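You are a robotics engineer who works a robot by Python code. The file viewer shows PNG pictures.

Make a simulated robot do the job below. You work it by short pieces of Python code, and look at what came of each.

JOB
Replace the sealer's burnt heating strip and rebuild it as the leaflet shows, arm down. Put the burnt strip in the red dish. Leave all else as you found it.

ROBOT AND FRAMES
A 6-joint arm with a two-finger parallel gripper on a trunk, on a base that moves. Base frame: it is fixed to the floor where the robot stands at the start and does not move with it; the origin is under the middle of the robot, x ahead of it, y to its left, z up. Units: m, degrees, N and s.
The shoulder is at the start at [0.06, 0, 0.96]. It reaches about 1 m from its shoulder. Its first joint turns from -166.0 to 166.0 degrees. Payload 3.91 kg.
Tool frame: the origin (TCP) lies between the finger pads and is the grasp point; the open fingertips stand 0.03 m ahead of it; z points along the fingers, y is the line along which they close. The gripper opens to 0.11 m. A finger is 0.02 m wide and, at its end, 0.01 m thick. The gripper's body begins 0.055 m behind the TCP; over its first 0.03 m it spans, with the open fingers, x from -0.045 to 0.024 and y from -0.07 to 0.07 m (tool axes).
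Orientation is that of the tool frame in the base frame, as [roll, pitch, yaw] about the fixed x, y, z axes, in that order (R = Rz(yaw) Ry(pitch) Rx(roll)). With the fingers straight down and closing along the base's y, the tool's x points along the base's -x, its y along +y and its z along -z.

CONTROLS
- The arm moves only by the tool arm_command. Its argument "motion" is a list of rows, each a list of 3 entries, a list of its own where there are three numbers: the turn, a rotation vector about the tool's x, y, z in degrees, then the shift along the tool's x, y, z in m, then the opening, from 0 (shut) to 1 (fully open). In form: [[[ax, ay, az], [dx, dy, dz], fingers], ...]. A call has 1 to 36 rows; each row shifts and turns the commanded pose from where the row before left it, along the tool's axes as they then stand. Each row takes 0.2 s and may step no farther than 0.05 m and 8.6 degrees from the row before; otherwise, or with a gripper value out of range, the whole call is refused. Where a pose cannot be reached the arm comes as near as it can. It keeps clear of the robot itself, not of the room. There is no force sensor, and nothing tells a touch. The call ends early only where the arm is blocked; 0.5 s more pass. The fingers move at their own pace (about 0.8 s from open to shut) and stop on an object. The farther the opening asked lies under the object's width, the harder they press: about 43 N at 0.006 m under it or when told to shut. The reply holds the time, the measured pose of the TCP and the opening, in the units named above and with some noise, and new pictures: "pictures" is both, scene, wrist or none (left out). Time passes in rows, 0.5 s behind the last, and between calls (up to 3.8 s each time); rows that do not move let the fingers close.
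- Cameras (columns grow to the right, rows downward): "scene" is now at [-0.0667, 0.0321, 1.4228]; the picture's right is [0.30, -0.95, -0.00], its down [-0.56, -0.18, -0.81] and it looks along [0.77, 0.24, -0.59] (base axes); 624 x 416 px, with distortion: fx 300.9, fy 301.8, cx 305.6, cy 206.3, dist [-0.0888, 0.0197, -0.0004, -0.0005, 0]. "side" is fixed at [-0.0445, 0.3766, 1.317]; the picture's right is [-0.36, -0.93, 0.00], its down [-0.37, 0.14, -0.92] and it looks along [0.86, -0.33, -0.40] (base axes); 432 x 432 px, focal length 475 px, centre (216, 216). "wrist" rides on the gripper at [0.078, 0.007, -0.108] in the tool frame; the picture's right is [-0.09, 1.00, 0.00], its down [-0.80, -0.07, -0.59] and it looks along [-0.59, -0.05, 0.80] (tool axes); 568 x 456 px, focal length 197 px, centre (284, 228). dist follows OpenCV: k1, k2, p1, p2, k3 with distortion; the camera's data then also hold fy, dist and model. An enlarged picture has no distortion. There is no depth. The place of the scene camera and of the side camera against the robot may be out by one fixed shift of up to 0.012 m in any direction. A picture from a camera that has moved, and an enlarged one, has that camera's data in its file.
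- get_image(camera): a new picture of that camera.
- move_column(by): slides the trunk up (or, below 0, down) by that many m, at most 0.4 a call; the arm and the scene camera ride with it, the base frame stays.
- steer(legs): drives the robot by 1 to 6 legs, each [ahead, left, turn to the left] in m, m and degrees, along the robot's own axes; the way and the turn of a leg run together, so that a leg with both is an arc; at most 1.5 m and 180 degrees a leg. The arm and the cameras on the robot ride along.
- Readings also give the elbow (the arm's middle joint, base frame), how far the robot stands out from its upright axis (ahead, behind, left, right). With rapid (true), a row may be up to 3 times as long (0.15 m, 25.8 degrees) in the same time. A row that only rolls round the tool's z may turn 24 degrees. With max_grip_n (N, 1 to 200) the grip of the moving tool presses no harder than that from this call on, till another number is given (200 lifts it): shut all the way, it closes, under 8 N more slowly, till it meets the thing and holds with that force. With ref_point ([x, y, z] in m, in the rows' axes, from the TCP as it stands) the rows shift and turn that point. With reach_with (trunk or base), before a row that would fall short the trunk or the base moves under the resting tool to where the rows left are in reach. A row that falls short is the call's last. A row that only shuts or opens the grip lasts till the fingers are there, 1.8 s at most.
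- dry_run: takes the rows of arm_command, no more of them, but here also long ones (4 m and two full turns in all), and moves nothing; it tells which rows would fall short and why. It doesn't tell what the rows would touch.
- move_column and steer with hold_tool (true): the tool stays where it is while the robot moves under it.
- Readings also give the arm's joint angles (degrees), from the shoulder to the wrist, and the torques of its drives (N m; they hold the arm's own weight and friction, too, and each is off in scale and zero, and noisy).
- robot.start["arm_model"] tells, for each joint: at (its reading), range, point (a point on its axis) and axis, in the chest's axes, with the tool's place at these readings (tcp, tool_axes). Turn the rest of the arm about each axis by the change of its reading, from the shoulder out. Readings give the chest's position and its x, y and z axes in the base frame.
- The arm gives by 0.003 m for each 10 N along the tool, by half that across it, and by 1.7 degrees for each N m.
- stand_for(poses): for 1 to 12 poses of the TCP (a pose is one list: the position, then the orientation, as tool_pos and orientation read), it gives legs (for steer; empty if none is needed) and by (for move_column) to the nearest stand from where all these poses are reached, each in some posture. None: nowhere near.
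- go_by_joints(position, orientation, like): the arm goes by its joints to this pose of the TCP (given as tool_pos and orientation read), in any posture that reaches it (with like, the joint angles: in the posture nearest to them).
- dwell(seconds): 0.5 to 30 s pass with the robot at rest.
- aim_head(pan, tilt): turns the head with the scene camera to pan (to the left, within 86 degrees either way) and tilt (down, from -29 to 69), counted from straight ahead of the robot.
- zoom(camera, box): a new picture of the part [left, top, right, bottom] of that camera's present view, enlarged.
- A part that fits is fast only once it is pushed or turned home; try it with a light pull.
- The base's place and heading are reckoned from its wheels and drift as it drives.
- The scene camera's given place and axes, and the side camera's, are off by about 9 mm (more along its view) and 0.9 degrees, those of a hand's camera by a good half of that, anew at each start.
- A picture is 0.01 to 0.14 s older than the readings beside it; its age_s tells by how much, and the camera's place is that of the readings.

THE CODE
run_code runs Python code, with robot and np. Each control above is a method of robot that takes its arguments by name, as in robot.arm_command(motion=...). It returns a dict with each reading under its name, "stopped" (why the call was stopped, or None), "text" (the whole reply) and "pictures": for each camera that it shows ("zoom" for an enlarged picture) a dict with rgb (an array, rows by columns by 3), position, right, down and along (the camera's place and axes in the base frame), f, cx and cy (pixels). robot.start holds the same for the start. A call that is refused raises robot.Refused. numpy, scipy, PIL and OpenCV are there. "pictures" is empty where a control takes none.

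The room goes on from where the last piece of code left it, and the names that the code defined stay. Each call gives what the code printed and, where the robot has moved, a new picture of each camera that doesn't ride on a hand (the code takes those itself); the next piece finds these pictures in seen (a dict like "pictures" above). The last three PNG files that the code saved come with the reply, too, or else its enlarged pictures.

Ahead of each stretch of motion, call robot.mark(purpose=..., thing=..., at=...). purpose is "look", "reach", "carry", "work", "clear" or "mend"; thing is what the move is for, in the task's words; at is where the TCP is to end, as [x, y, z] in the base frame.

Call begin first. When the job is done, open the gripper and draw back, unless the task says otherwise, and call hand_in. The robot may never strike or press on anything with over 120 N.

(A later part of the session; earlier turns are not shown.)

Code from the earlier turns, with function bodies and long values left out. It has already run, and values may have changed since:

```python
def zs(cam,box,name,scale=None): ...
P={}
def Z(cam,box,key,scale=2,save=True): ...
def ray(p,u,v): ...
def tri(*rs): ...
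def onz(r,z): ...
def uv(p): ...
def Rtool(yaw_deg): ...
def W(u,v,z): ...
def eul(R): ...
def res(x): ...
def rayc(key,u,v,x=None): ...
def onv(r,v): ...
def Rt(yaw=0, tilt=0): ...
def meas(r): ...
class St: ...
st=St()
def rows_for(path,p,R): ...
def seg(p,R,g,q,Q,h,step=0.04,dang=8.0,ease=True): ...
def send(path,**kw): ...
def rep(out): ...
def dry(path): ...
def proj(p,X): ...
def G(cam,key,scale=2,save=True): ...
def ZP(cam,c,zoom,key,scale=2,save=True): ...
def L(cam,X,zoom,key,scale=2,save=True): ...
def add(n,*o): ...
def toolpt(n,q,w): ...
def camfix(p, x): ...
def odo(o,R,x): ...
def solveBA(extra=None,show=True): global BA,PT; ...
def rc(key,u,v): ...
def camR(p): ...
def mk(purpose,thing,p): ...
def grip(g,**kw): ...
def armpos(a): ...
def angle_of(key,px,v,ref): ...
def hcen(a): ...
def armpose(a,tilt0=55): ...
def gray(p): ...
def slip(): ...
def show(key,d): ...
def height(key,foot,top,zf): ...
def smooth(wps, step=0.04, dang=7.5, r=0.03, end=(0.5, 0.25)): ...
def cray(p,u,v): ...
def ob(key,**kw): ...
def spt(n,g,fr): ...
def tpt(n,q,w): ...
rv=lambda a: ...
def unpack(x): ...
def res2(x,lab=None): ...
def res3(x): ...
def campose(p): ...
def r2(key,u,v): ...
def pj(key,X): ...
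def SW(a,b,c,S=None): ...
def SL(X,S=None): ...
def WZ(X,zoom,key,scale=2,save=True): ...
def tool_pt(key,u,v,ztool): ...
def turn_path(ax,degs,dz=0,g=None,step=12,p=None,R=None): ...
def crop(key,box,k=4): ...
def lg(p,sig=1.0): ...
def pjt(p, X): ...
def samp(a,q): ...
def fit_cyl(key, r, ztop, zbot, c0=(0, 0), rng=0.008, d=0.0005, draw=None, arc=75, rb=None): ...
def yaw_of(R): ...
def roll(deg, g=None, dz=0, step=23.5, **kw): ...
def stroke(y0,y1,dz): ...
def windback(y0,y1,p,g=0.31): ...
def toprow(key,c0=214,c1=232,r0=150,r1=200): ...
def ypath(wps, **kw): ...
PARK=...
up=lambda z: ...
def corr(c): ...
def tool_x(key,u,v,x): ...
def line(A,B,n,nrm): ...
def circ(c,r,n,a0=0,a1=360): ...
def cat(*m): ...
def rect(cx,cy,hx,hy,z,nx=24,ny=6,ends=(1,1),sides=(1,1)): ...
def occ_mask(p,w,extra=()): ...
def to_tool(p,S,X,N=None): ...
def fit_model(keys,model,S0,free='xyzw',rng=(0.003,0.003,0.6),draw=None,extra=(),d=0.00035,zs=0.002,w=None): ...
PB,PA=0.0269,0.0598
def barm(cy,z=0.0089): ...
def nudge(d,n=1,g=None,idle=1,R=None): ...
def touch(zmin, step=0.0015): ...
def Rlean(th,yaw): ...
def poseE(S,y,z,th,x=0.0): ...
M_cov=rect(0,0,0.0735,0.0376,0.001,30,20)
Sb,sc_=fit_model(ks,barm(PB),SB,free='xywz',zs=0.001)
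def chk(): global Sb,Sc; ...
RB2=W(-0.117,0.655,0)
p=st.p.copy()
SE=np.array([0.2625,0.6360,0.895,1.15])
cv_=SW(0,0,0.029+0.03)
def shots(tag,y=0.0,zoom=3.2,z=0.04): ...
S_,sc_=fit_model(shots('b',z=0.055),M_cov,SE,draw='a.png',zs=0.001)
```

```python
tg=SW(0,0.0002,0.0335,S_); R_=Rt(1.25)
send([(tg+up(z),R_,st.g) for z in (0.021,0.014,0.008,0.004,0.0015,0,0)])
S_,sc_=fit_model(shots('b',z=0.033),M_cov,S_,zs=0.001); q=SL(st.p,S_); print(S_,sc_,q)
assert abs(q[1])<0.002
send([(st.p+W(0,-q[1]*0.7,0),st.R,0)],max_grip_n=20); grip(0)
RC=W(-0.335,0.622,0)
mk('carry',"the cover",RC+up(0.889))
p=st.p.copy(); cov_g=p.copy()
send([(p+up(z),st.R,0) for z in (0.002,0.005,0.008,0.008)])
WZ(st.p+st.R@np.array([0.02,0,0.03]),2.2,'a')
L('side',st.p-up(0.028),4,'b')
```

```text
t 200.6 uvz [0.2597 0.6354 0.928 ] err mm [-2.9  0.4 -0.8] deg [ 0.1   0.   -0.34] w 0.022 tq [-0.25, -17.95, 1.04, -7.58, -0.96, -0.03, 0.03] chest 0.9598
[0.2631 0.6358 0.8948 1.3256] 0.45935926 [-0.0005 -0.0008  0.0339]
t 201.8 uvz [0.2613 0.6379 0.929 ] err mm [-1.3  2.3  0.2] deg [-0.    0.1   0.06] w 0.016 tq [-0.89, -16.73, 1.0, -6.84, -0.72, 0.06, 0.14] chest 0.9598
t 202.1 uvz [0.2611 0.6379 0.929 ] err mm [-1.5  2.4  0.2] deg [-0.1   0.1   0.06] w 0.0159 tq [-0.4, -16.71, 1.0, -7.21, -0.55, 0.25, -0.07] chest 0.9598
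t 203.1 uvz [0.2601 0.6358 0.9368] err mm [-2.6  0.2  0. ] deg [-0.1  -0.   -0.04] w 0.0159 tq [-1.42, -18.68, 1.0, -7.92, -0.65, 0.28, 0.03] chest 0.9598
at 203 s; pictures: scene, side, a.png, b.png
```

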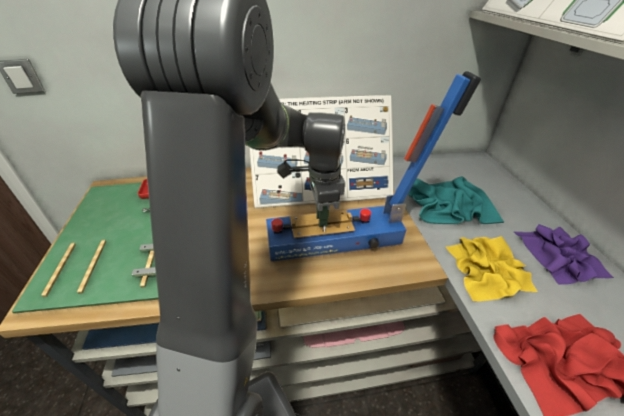

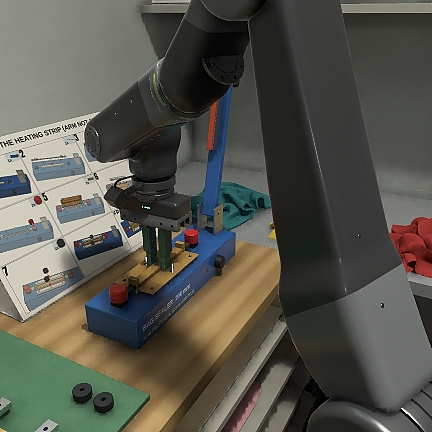

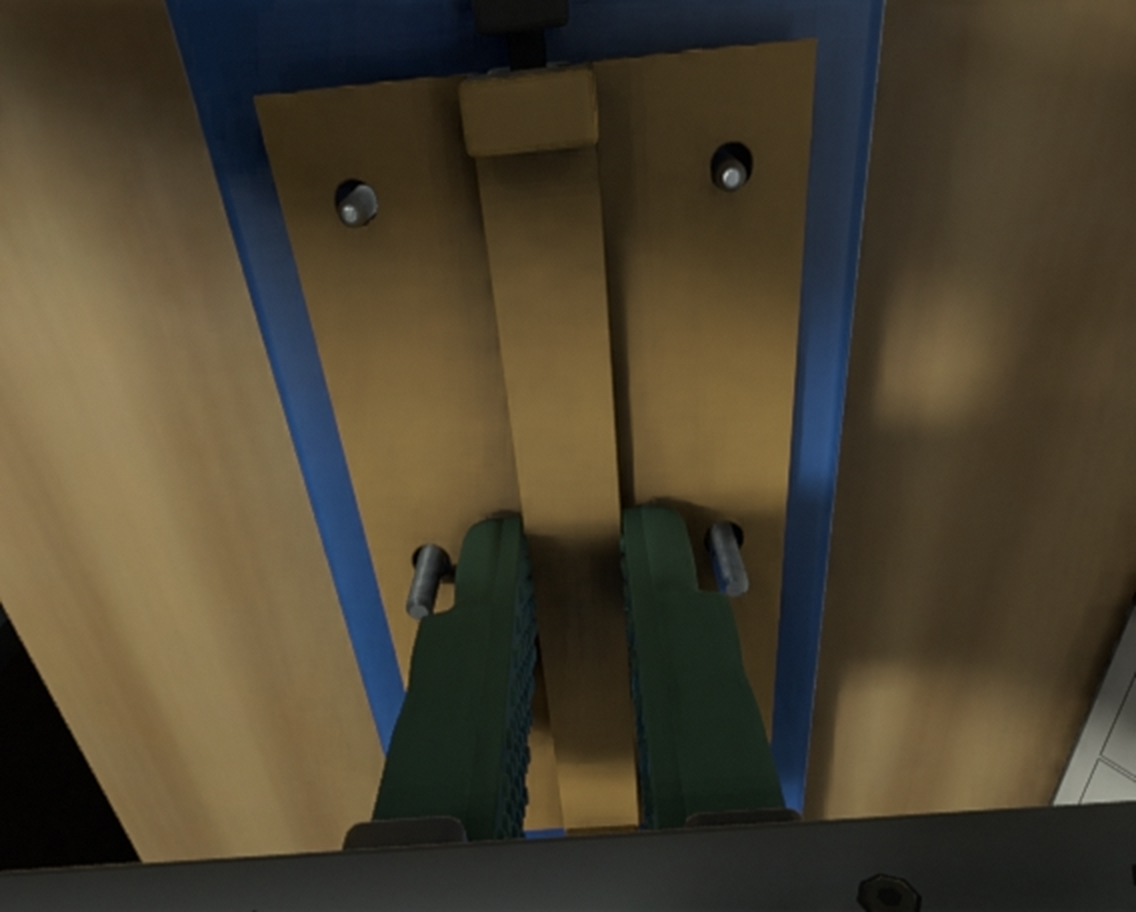

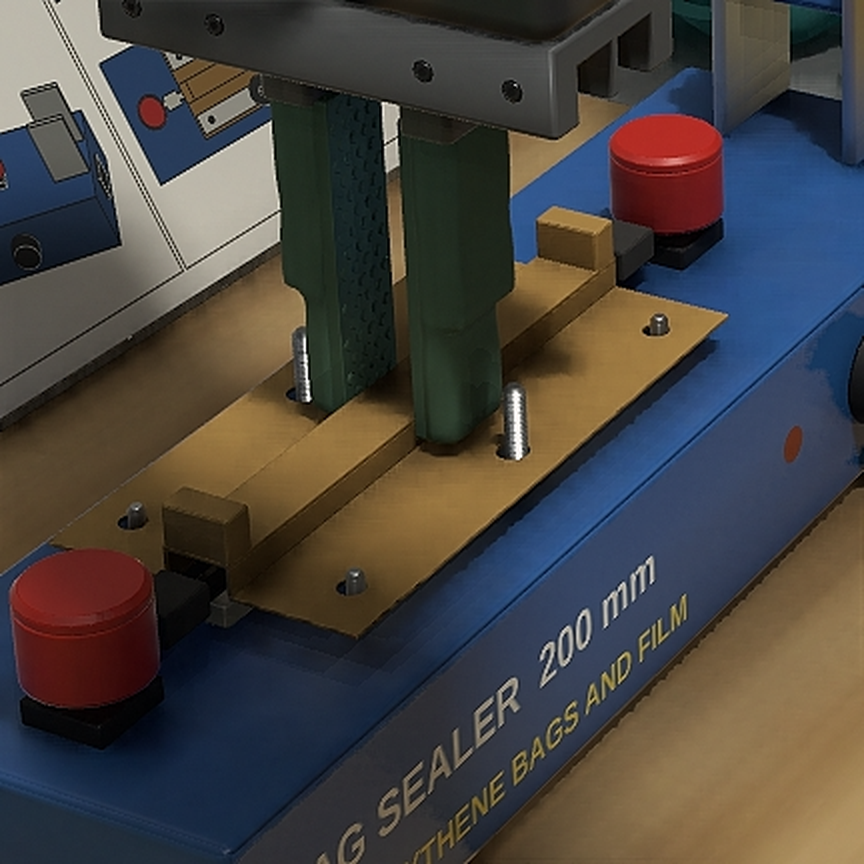

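```python
send([(cov_g+up(z),st.R,0) for z in (0.011,0.015,0.019,0.023,0.028,0.028)])
shots('cvup',z=0.035)
st.yaw=1.25
send(ypath([(st.p+up(0.04),1.2,0),(RC+up(0.995),0,0),(RC+up(0.899),0,0)],r=[0.02,0.05])+[(RC+up(z),Rt(0),0) for z in (0.896,0.8935,0.8925,0.8925)])
print(touch(0.8865),st.p[2])
WZ(st.p+st.R@np.array([0.02,0,0.03]),2.0,'a')
L('scene',SW(0,0,0.01),4.5,'sG1')
L('side',SW(0,0,0.01),3.5,'dG1')
```

```text
t 204.4 uvz [0.2609 0.6365 0.9561] err mm [-1.7  0.9 -0.7] deg [-0.1   0.2   0.06] w 0.0159 tq [0.05, -18.17, 0.99, -8.3, -1.1, 0.07, -0.01] chest 0.9598
t 210.1 uvz [-0.3361  0.6214  0.8925] err mm [-1.1 -0.6  0. ] deg [-0.1  -0.    0.11] w 0.0159 tq [-0.34, -22.47, 1.0, -7.58, -0.99, -0.08, 0.02] chest 0.9603
t 210.6 uvz [-0.3385  0.6224  0.8916] err mm [-3.5  0.4  0.6] deg [-0.1  -0.1   0.21] w 0.0159 tq [-0.03, -22.18, 1.03, -7.12, -0.9, -0.01, 0.01] chest 0.9603
t 210.9 uvz [-0.3385  0.6221  0.8915] err mm [-3.5  0.1  2. ] deg [-0.1  -0.    0.21] w 0.0159 tq [-0.65, -19.14, 0.94, -6.19, -0.43, -0.04, -0.05] chest 0.9604
True 0.8895000000000001
at 211 s; pictures: scene, side, a.png, sG1.png, dG1.png
```

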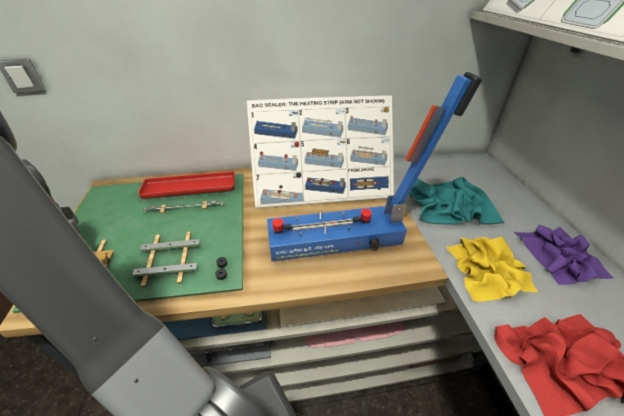

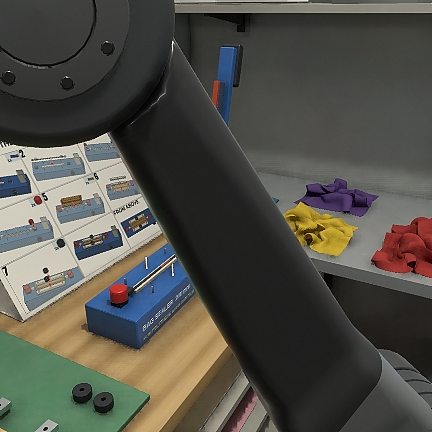

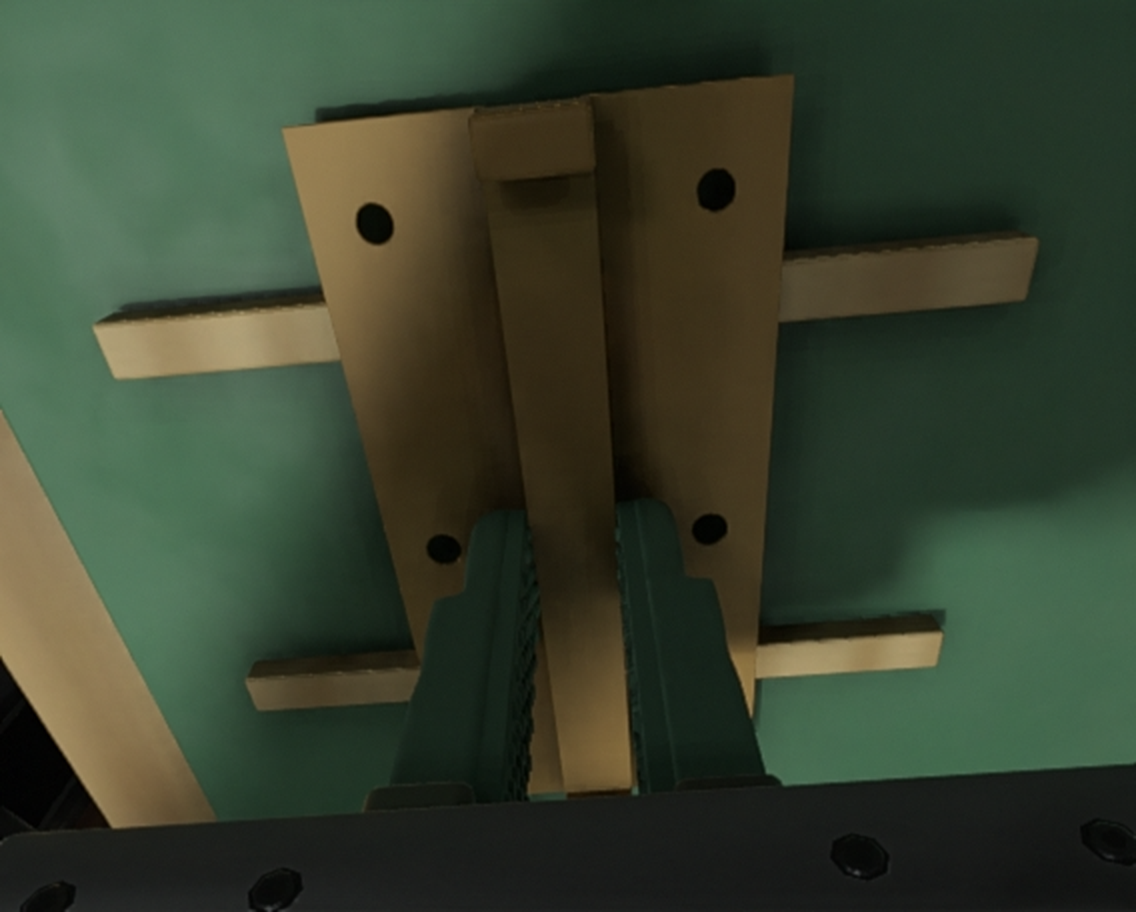

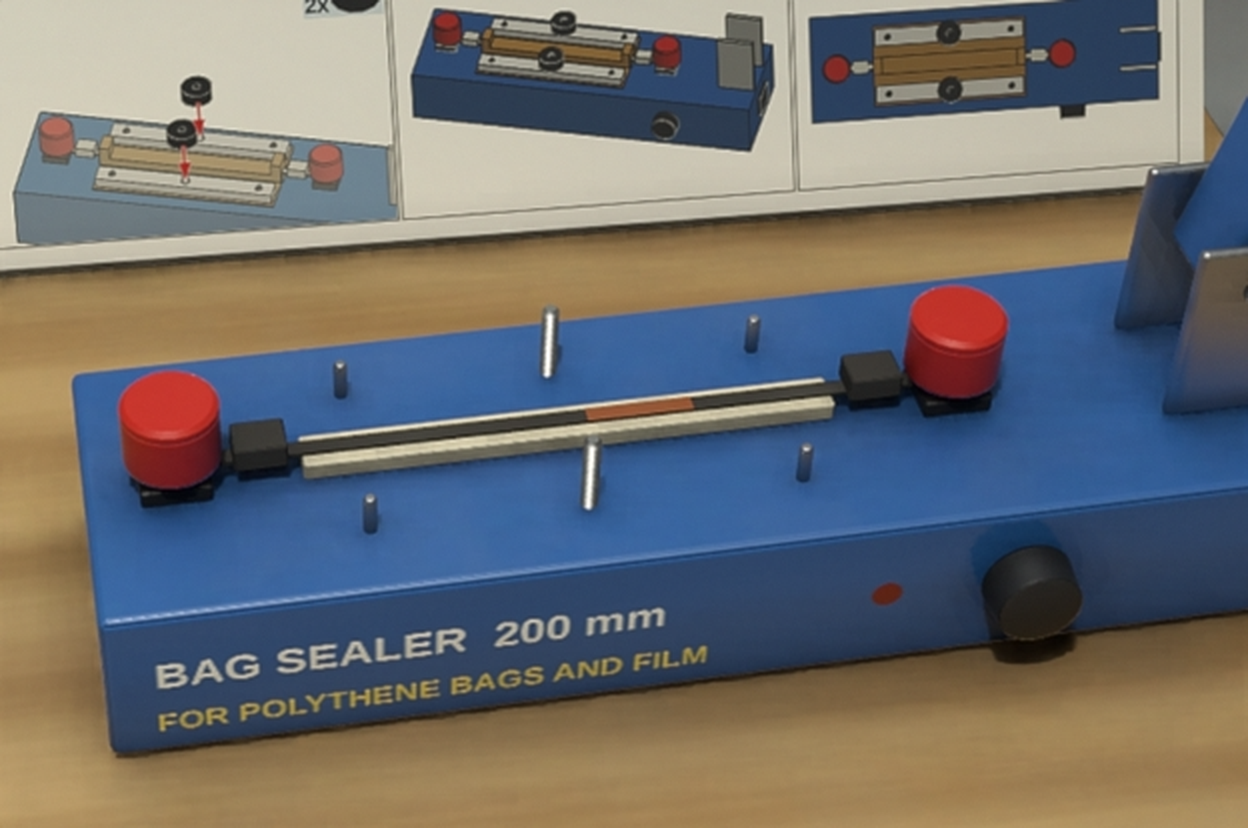

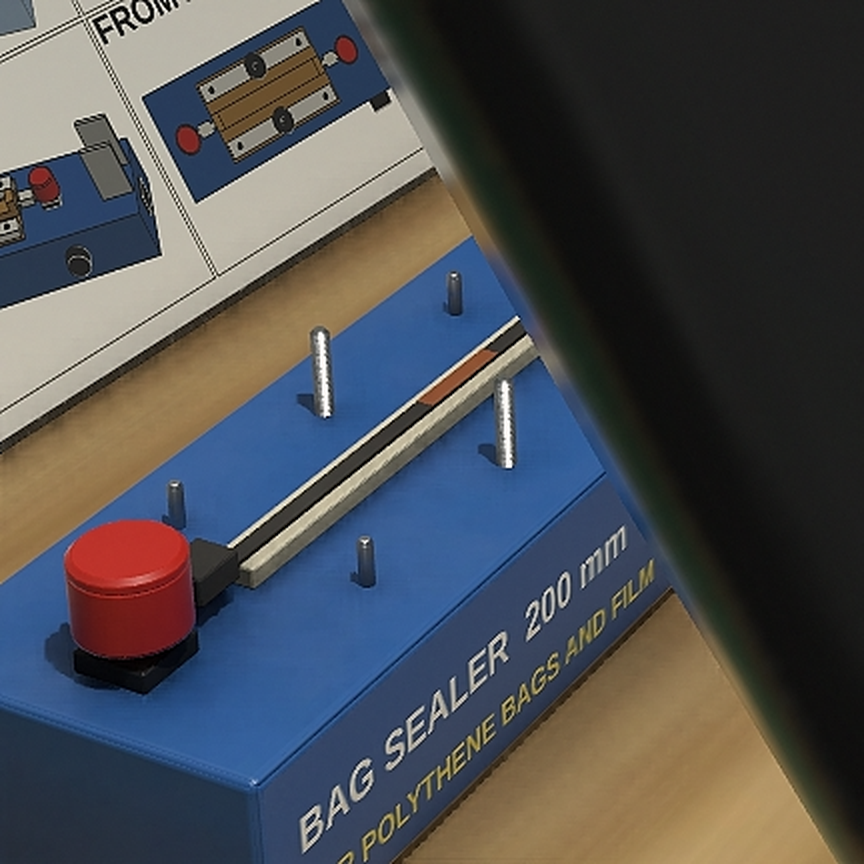

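```python
ST=np.array([0.2632,0.6348,0.8972,1.0])
def t2(a,b):
    x,e=tri(r2(*a),r2(*b)); return SL(x,ST),e
print('studF',t2(('sG1',594,441),('dG1',502,382)),'studB',t2(('sG1',550,310),('dG1',319,329)))
print('pinFL',t2(('sG1',370,497),('dG1',365,539)),'base',t2(('sG1',371,529),('dG1',367,582)))
print('capL',t2(('sG1',170,401),('dG1',127,549)),'capR',t2(('sG1',957,317),('dk5',675,54)))
print('bed FL top',t2(('sG1',305,463),('dG1',251,572)),'lugL FR top',t2(('sG1',287,447),('dG1',238,553)))
print('blockL FL bot',t2(('sG1',143,506),('dG1',146,692)))
def on_y(r,y,S):
    o,d=r; a=SL(o,S); b=SL(o+d,S)-a; return a+b*(y-a[1])/b[1]
print('cap front bottom',on_y(r2('sG1',174,488),-0.013,ST),'cap front top',on_y(r2('sG1',172,432),-0.013,ST),'L/R',on_y(r2('sG1',119,410),0,ST),on_y(r2('sG1',220,405),0,ST))
print('lug',[on_y(r2('sG1',*p),-0.006,ST) for p in [(234,452),(287,447),(236,473),(287,468)]])
print('block top',on_y(r2('sG1',142,495),-0.01,ST))
```

```text
studF (array([ 0.0025, -0.0247,  0.0207]), [0.0001, 0.0001]) studB (array([0.0017, 0.0281, 0.0223]), [0.0004, 0.0004])
pinFL (array([-0.0579, -0.0256,  0.0104]), [0.0, 0.0]) base (array([-0.0577, -0.0253, -0.0016]), [0.0003, 0.0003])
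capL (array([-0.1073,  0.0016,  0.0276]), [0.0, 0.0]) capR (array([0.1108, 0.0009, 0.0272]), [0.0002, 0.0002])
bed FL top (array([-0.0722, -0.0034,  0.0035]), [0.0003, 0.0003]) lugL FR top (array([-0.0771, -0.0042,  0.0114]), [0.0001, 0.0001])
blockL FL bot (array([-0.117 , -0.0083, -0.0004]), [0.0, 0.0])
cap front bottom [-0.1086 -0.013   0.0096] cap front top [-0.1081 -0.013   0.0299] L/R [-0.1209  0.      0.0278] [-0.0942  0.      0.0256]
lug [array([-0.0916, -0.006 ,  0.0136]), array([-0.0773, -0.006 ,  0.0132]), array([-0.0914, -0.006 ,  0.0057]), array([-0.0775, -0.006 ,  0.0054])]
block top [-0.1171 -0.01    0.0055]
at 211 s; pictures: none, as the robot has not moved
```

```python
mk('clear',"the cover",RC+up(0.93))
send([(RC+up(0.891),st.R,0)]); grip(0.24)
shots('pk_cv',z=0.033)
PARK.update({'cL':W(0.015,0.642,0),'cR':W(0.015,0.692,0),'nL':W(-0.03,0.738,0),'nR':W(0.018,0.738,0)})
cL=SW(-0.109,0,0.013+0.03)
mk('reach',"the left red cap",cL)
send(ypath([(RC+up(0.985),0,0.24),(cL+W(-0.06,0,0.05),1.2,0.36),(cL+up(0.045),1.2,0.36),(cL+up(0.022),1.2,0.36)],r=[0.05,0.02,0.015])+[(cL+up(0.022),Rt(1.2),0.36)])
WZ(st.p-[0,0,0.045],4,'k1',save=False); c,s_=fit_cyl('k1',0.0132,0.065-0.028,0.065-0.0085,draw='a.png'); print(c,s_)
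```

```text
t 211.2 uvz [-0.3385  0.6221  0.8915] err mm [-3.5  0.1  0.5] deg [-0.1  -0.    0.21] w 0.0159 tq [-0.49, -20.02, 1.02, -6.24, -0.53, -0.08, -0.03] chest 0.9603
t 212.0 uvz [-0.3387  0.6223  0.889 ] err mm [-3.7  0.3 -2. ] deg [-0.2   0.   -0.09] w 0.0266 tq [-0.83, -22.57, 0.96, -7.52, -1.08, -0.12, 0.07] chest 0.9602
t 216.8 uvz [0.153  0.6336 0.9589] err mm [-0.5 -0.2 -1.1] deg [-0.    0.1   0.11] w 0.0398 tq [-0.92, -16.13, 0.95, -7.81, -0.97, 0.09, 0.08] chest 0.961
[0.0014 0.0002] 0.5462434
at 217 s; pictures: scene, side, a.png
```

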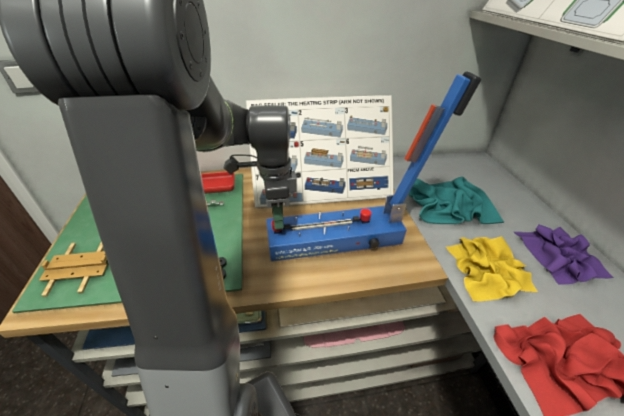

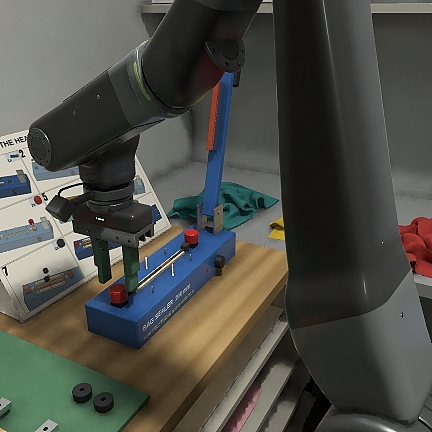

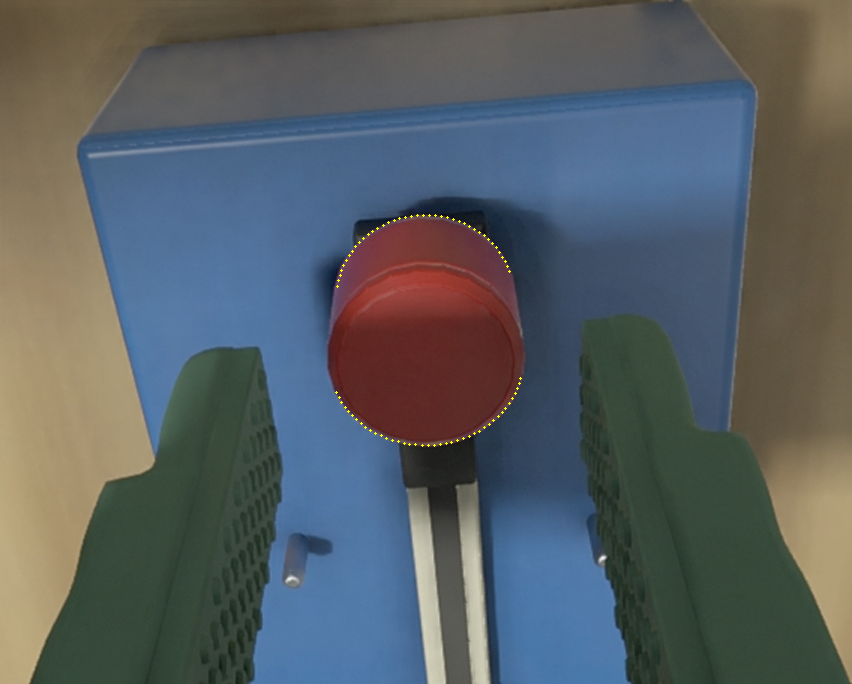

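```python
cL=cL+corr(c)
send([(cL+up(z),st.R,st.g) for z in (0.017,0.009,0.003,0)])
grip(0,max_grip_n=15)
WZ(st.p-[0,0,0.024],5,'cLg',save=False); print(fit_cyl('cLg',0.0132,0.043-0.028,0.043-0.0085))
L('side',SW(-0.109,0,0.015),6,'a')
mk('work',"the left red cap",cL+up(0.025))
send([(cL+up(z),st.R,0) for z in (0.0015,0.003,0.0045,0.0045)])
L('side',SW(-0.109,0,0.015),6,'b')
```

```text
t 217.9 uvz [0.1519 0.6333 0.9393] err mm [-1.  -0.5  1.3] deg [-0.    0.1   0.11] w 0.0398 tq [-0.89, -15.32, 1.02, -7.16, -0.93, -0.08, 0.07] chest 0.961
t 219.5 uvz [0.1506 0.6344 0.9384] err mm [-2.3  0.6  0.4] deg [-0.1   0.1   0.11] w 0.0263 tq [-0.93, -15.38, 0.94, -7.52, -0.83, 0.01, 0.06] chest 0.961
(array([-0.0007,  0.0001]), np.float32(0.57789177))
t 220.7 uvz [0.1514 0.6348 0.9432] err mm [-1.6  1.   0.7] deg [-0.1   0.2   0.11] w 0.0266 tq [-0.43, -16.14, 1.15, -7.27, -0.97, 0.03, 0.05] chest 0.961
at 221 s; pictures: scene, side, a.png, b.png
```

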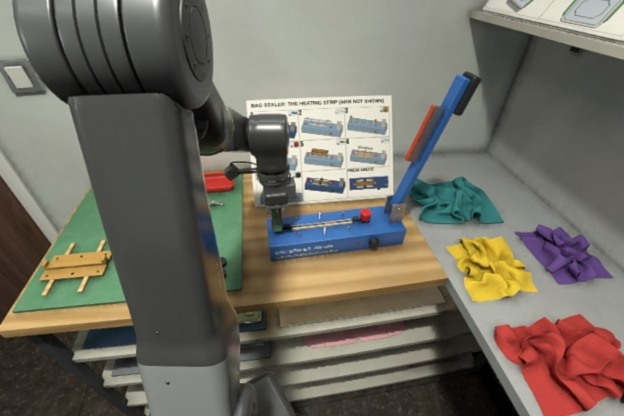

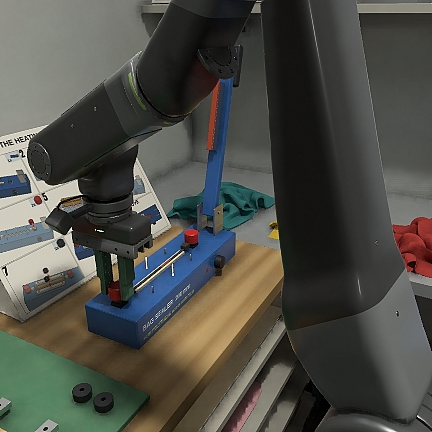

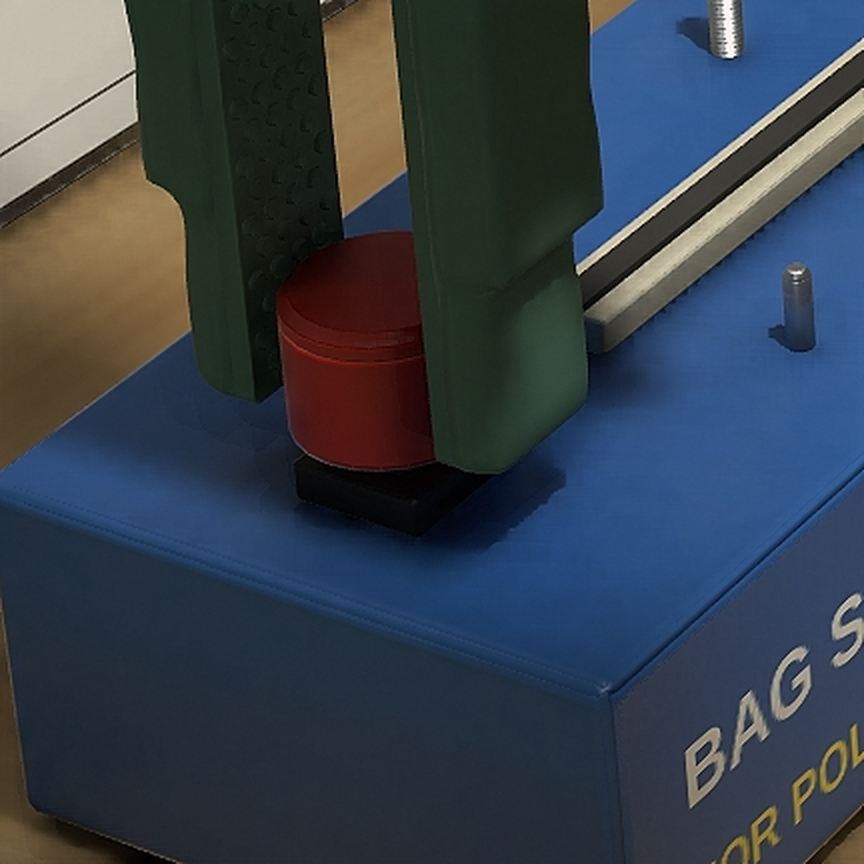

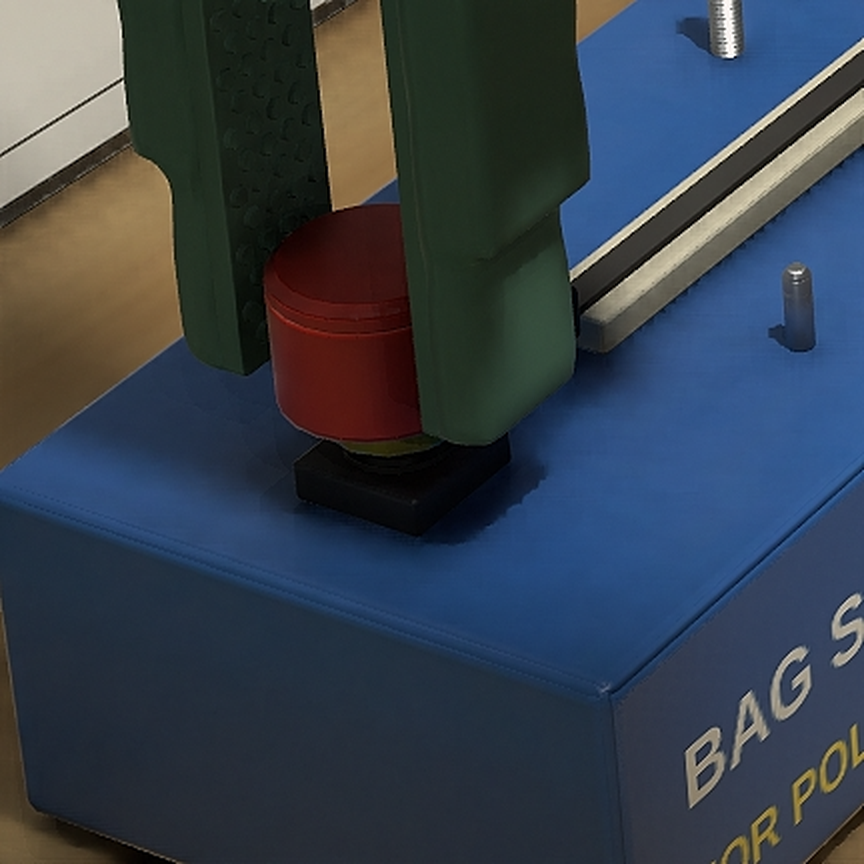

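```python
MATZ=0.849
mk('carry',"the left red cap",PARK['cL']+up(0.8835))
st.yaw=1.2
send([(cL+up(z),st.R,0) for z in (0.009,0.015)]+ypath([(cL+up(0.045),1.2,0),(PARK['cL']+up(0.975),0,0),(PARK['cL']+up(0.893),0,0)],r=[0.02,0.04])[2:]+[(PARK['cL']+up(z),Rt(0),0) for z in (0.889,0.8865,0.8855,0.8855)])
print(touch(0.879),st.p[2])
L('scene',SW(-0.09,0,0.01),6,'sH1')
L('side',SW(-0.109,0,0.015),6,'dH1')
```

```text
t 223.7 uvz [0.0141 0.6414 0.8841] err mm [-0.9 -0.6 -1.4] deg [-0.2   0.3  -0.09] w 0.0266 tq [-0.71, -16.28, 1.04, -6.24, -0.89, -0.11, 0.04] chest 0.961
t 224.2 uvz [0.0129 0.6427 0.8828] err mm [-2.1  0.7 -1.2] deg [-0.2   0.3  -0.09] w 0.0266 tq [-0.06, -16.58, 0.93, -6.75, -0.88, -0.02, -0.01] chest 0.961
t 224.7 uvz [0.0131 0.6432 0.881 ] err mm [-1.9  1.2 -1.5] deg [-0.1   0.3  -0.09] w 0.0266 tq [-0.5, -16.45, 0.93, -6.2, -0.89, -0.08, 0.05] chest 0.961
t 225.1 uvz [0.013  0.6431 0.8808] err mm [-2.   1.1 -0.2] deg [-0.1   0.2  -0.09] w 0.0266 tq [-1.9, -14.48, 1.01, -5.85, -0.17, -0.28, 0.07] chest 0.9611
True 0.8810000000000001
at 225 s; pictures: scene, side, sH1.png, dH1.png
```

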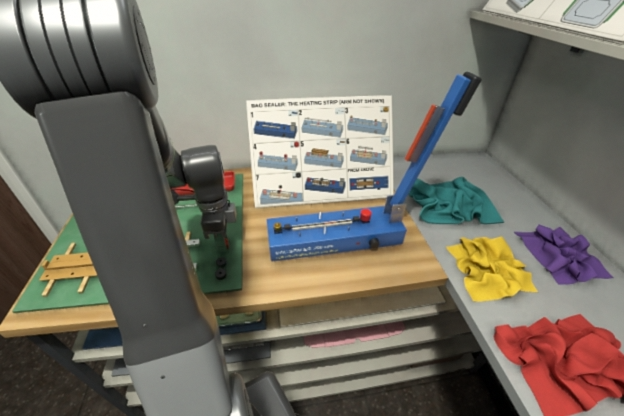

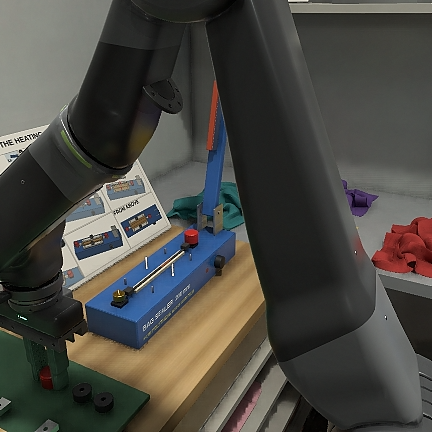

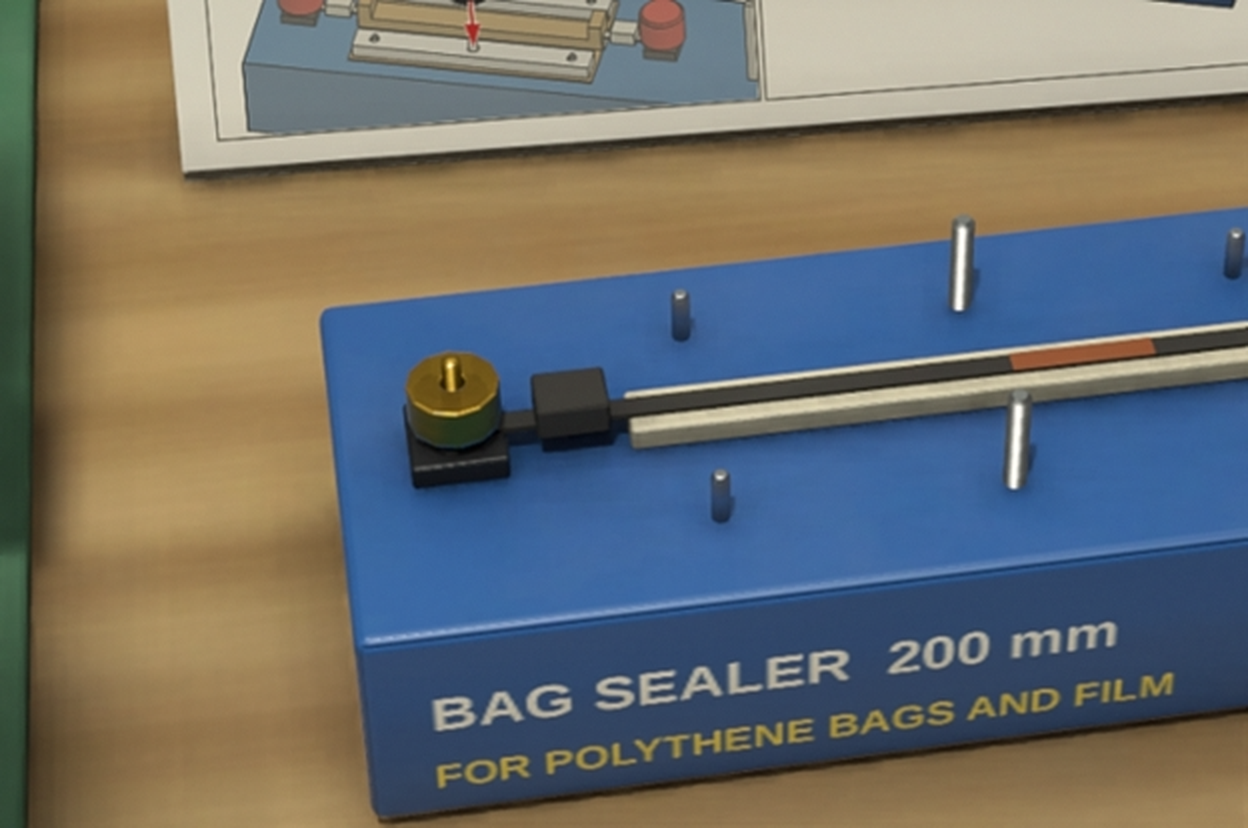

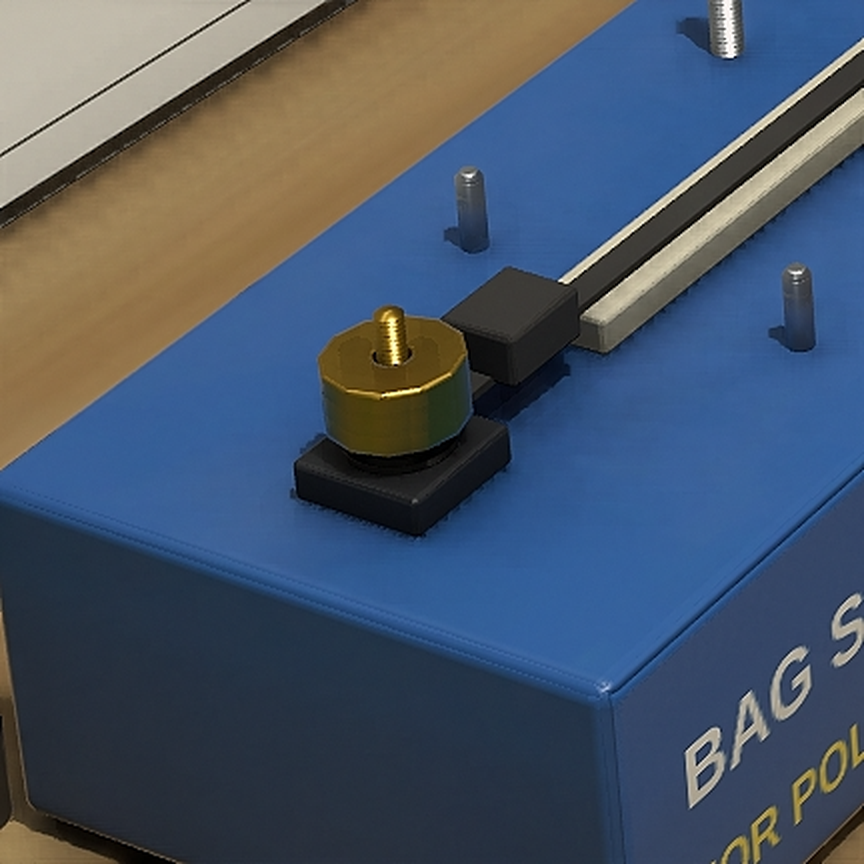

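```python
print('stud',t2(('sH1',450,358),('dH1',389,311)),'nut top',t2(('sH1',452,381),('dH1',393,358)),'lug corner',t2(('sH1',537,410),('dH1',509,342)),'pinFL',t2(('sH1',721,473),('dH1',795,267)),'pinFLbase',t2(('sH1',721,517),('dH1',801,344)),'block',t2(('sH1',415,470),('dH1',414,502)))
print('nut front bottom',on_y(r2('sH1',456,448),-0.0085,ST),'top',on_y(r2('sH1',455,412),-0.0085,ST),on_y(r2('sH1',406,384),0.0015,ST),on_y(r2('sH1',499,378),0.0015,ST))
mk('clear',"the left red cap",PARK['cL']+up(0.93))
send([(PARK['cL']+up(0.882),st.R,0)]); grip(0.35)
WZ(st.p-[0,0,0.024],5,'pk_cL',save=False); print(fit_cyl('pk_cL',0.0132,0.043-0.028,0.043-0.0085))
cR=SW(0.109,0,0.013+0.03)
mk('reach',"the right red cap",cR)
send(ypath([(PARK['cL']+up(0.985),0,0.35),(cR+up(0.047),1.2,0.35),(cR+up(0.022),1.2,0.35)],r=[0.04,0.02])+[(cR+up(0.022),Rt(1.2),0.35)])
WZ(st.p-[0,0,0.045],4,'k1',save=False); c,s_=fit_cyl('k1',0.0132,0.065-0.028,0.065-0.0085,draw='a.png'); print(c,s_)
L('scene',SW(0.13,0,0.12),2.2,'b')
```

```text
stud (array([-0.1088,  0.0003,  0.0251]), [0.0001, 0.0001]) nut top (array([-0.1088,  0.0006,  0.0182]), [0.0003, 0.0003]) lug corner (array([-0.0926, -0.0048,  0.0129]), [0.0003, 0.0003]) pinFL (array([-0.0588, -0.0261,  0.0111]), [0.0001, 0.0001]) pinFLbase (array([-0.059 , -0.0264, -0.0008]), [0.0002, 0.0002]) block (array([-0.1178, -0.0087,  0.0045]), [0.0001, 0.0001])
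nut front bottom [-0.1094 -0.0085  0.009 ] top [-0.1091 -0.0085  0.0188] [-0.1179  0.0015  0.0184] [-0.0993  0.0015  0.0172]
t 225.5 uvz [0.0119 0.643  0.8808] err mm [-3.1  1.  -1.2] deg [-0.2   0.2  -0.09] w 0.0266 tq [-0.81, -15.67, 1.13, -6.61, -0.55, -0.14, 0.0] chest 0.961
t 226.3 uvz [0.0116 0.6429 0.8812] err mm [-3.4  0.9 -0.8] deg [-0.3   0.2  -0.09] w 0.0383 tq [-0.35, -17.0, 1.08, -6.31, -0.88, -0.04, 0.03] chest 0.961
(array([-0.0006, -0.0001]), np.float32(0.4161704))
t 230.0 uvz [0.3678 0.6387 0.9581] err mm [-3.7  0.6 -1.9] deg [-0.4   0.19 -0.19] w 0.0383 tq [0.19, -20.89, 1.02, -8.82, -1.11, 0.06, -0.02] chest 0.9592
[-0.0027 -0.0008] 0.5322566
at 230 s; pictures: scene, side, a.png, b.png
```

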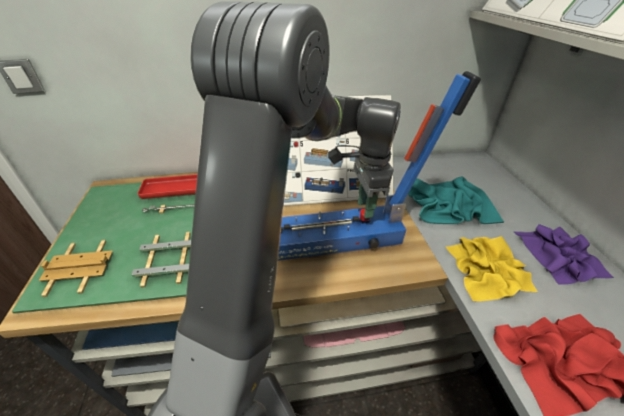

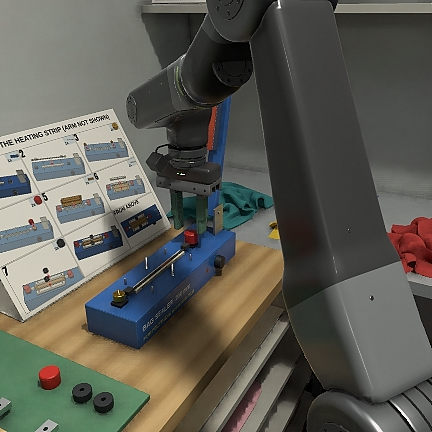

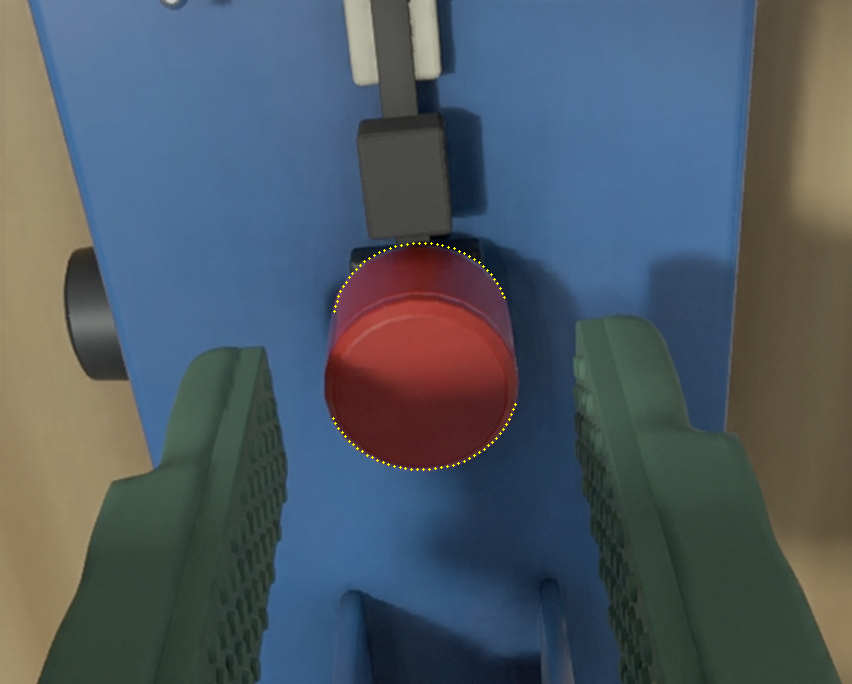

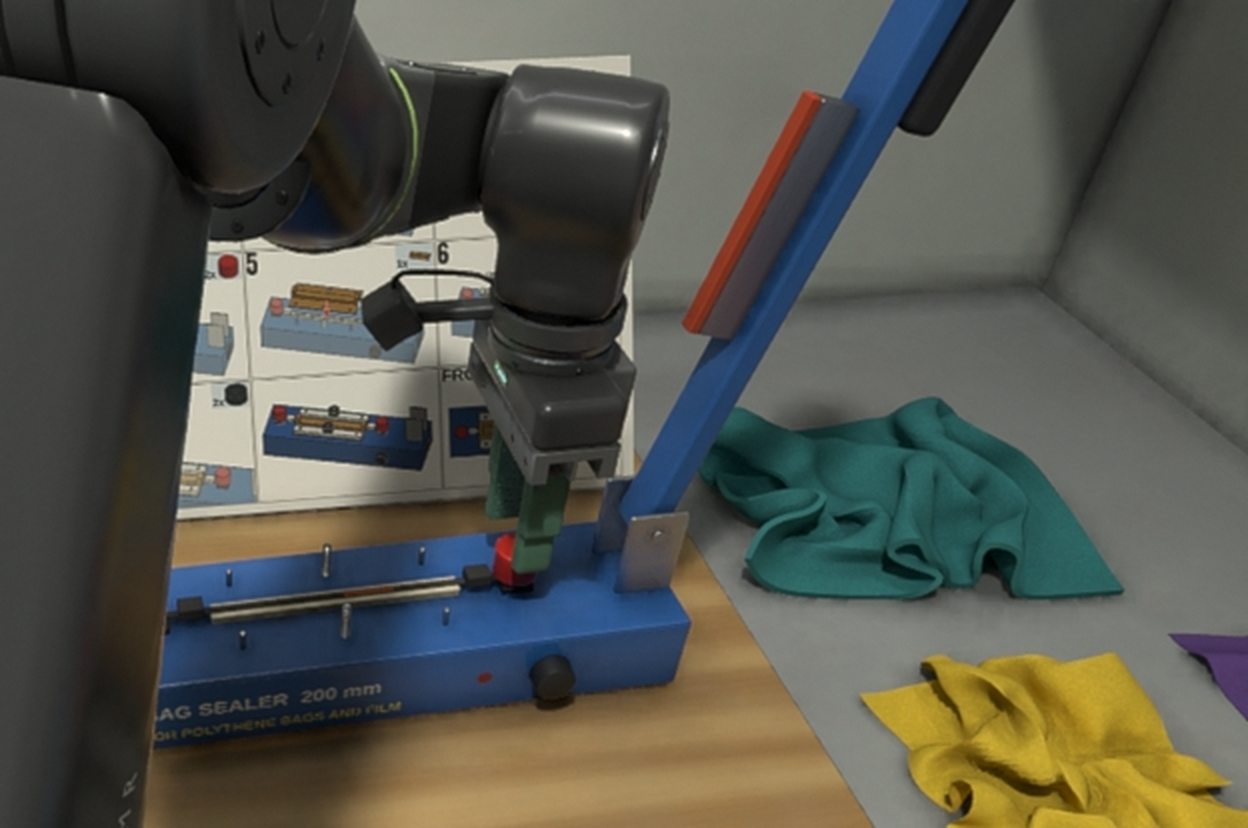

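```python
AX=np.array([0.0,0.0002])
cR=cR+corr(c)
send([(cR+up(z),st.R,st.g) for z in (0.017,0.009,0.003,0)])
grip(0,max_grip_n=15)
WZ(st.p-[0,0,0.024],5,'cRg',save=False); print(fit_cyl('cRg',0.0132,0.043-0.028,0.043-0.0085))
mk('work',"the right red cap",cR+up(0.025))
t0=st.last['joint torques'][1]; z0=st.mp[2]
send([(cR+up(z),st.R,0) for z in (0.0015,0.003,0.0045,0.0045)])
L('side',SW(0.109,0,0.015),6,'b')
assert st.mp[2]-z0>0.0028 and t0-st.last['joint torques'][1]<2.0
mk('carry',"the right red cap",PARK['cR']+up(0.882))
st.yaw=1.2
send([(cR+up(z),st.R,0) for z in (0.009,0.015)]+ypath([(cR+up(0.045),1.2,0),(PARK['cR']+up(0.98),0,0),(PARK['cR']+up(0.893),0,0)],r=[0.02,0.04])[2:]+[(PARK['cR']+up(z),Rt(0),0) for z in (0.888,0.885,0.883,0.883)])
print(touch(0.878),st.p[2])
```

```text
t 231.2 uvz [0.3737 0.6375 0.9358] err mm [-0.5  0.3 -2.2] deg [-0.4   0.19 -0.19] w 0.0383 tq [-0.24, -21.86, 1.0, -8.09, -1.04, -0.09, 0.01] chest 0.9592
t 232.6 uvz [0.3726 0.6374 0.9368] err mm [-1.6  0.2 -1.2] deg [-0.1  -0.   -0.29] w 0.0261 tq [0.93, -19.85, 1.06, -7.93, -1.31, -0.04, 0.0] chest 0.9592
(array([ 0.001 , -0.0001]), np.float32(0.54035884))
t 233.8 uvz [0.3719 0.6363 0.9415] err mm [-2.3 -0.9 -1. ] deg [-0.2  -0.   -0.29] w 0.0261 tq [-0.83, -21.68, 0.99, -7.96, -1.05, 0.12, 0.06] chest 0.9592
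t 237.9 uvz [0.0126 0.6935 0.8825] err mm [-2.4  1.5 -0.5] deg [-0.4   0.   -0.19] w 0.0261 tq [-0.78, -18.86, 1.06, -6.68, -0.92, -0.07, 0.07] chest 0.9583
t 238.4 uvz [0.0135 0.6926 0.8818] err mm [-1.5  0.6  0.3] deg [-0.4   0.   -0.19] w 0.0261 tq [-0.18, -18.79, 1.02, -6.71, -0.9, -0.06, -0.01] chest 0.9583
t 238.9 uvz [0.012  0.6932 0.8811] err mm [-3.   1.2  1.1] deg [-0.3   0.   -0.19] w 0.0261 tq [-0.51, -18.37, 1.0, -6.23, -0.84, -0.09, 0.06] chest 0.9583
t 239.3 uvz [0.012  0.6931 0.8811] err mm [-3.   1.1  2.6] deg [-0.    0.   -0.09] w 0.0261 tq [-2.35, -15.78, 1.07, -4.25, 0.09, 0.18, 0.06] chest 0.9584
True 0.8785000000000002
at 239 s; pictures: scene, side, b.png
```

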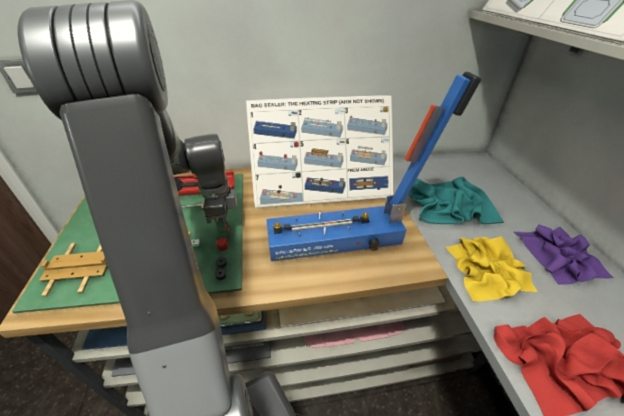

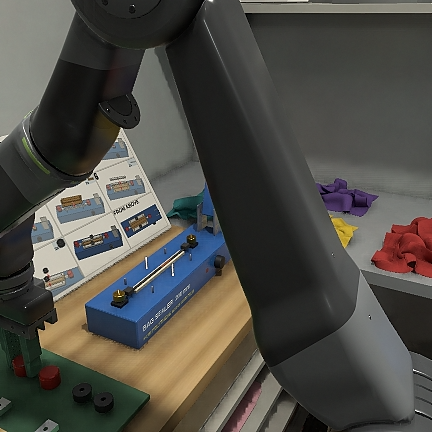

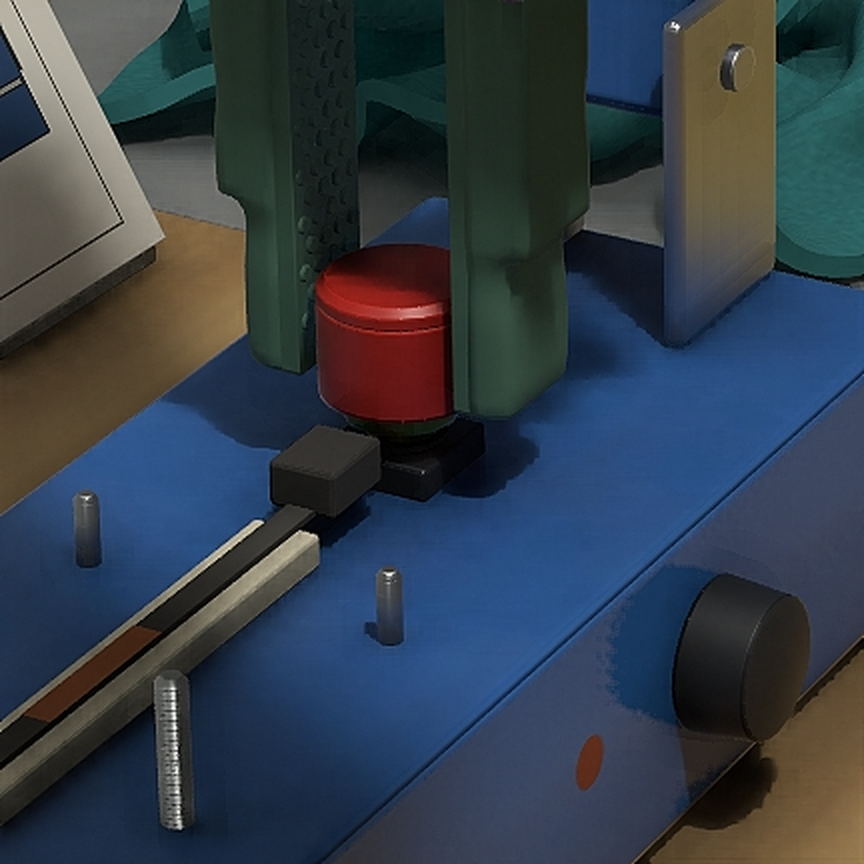

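```python
GB=dict(hy=0.0486,xl=-0.1328,fr=0.002,rp=0.002,rs=0.0024,zp=0.0112,zs=0.0234,bx=0.0738,by=0.0058,bz=0.005,tx=0.109)
def vcyl(cx,cy,r,z0,z1,C,n):
    d=np.array([cx-C[0],cy-C[1],0.]); d/=np.linalg.norm(d); t=np.array([-d[1],d[0],0])
    return cat(*[line(np.array([cx,cy,z0])+s*r*t,np.array([cx,cy,z1])+s*r*t,n,s*t) for s in(-1,1)])
def body_model(C,zmin=0.0015,parts='ep',rows=(-1,1),g=GB):
    m=[]
    if 'e' in parts:
        for s in(-1,1):
            if s*C[1]<g['hy']-0.004:
                a=np.arctan2(g['hy']-s*C[1],C[2]); y=s*(g['hy']-g['fr']+g['fr']*np.cos(a)); z=-g['fr']+g['fr']*np.sin(a)
                m.append(line((-0.128,y,z),(0.198,y,z),110,(0,s,0)))
        if C[0]>g['xl']+0.004:
            a=np.arctan2(C[0]-g['xl'],C[2]); x=g['xl']+g['fr']-g['fr']*np.cos(a); z=-g['fr']+g['fr']*np.sin(a)
            m.append(line((x,-0.045,z),(x,0.045,z),30,(-1,0,0)))
    if 'p' in parts:
        for s in rows:
            for x in(-PA,PA):
                if zmin<0.008: m.append(vcyl(x,s*PB,g['rp'],zmin,0.009,C,6))
                m.append(circ((x,s*PB,g['zp']),0.0012,8))
            m+= [vcyl(0,s*PB,g['rs'],zmin,0.021,C,10),circ((0,s*PB,g['zs']),0.0014,8)]
    if 'b' in parts: m.append(rect(0,0,g['bx'],g['by'],g['bz']-0.0003,40,3))
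    return cat(*m)
def camS(key,S): return SL(campose(P[key])[0],S)
Sx=np.array([0.2631,0.6358,0.8948,1.3256])
for parts in ('p','e','ep'):
    print(parts,fit_model(['b1','b2'],body_model(camS('b1',Sx),parts=parts),Sx,free='xyzw' if 'p' in parts else 'yzw',zs=0.003,draw='a.png'))
Sx=np.array([0.2645,0.6362,0.8971,1.0646])
print(fit_model(['wF1','wF2'],body_model(camS('wF1',Sx),parts='e'),Sx,free='yzw',zs=0.003))
```

```text
p (array([0.2636, 0.6355, 0.8945, 1.5145]), np.float32(0.46259895))
e (array([0.2631, 0.6355, 0.8965, 1.314 ]), np.float32(0.47501224))
ep (array([0.2634, 0.6355, 0.8965, 1.3762]), np.float32(0.45476028))
(array([0.2645, 0.6353, 0.8967, 0.9074]), np.float32(0.36007616))
at 239 s; pictures: a.png
```

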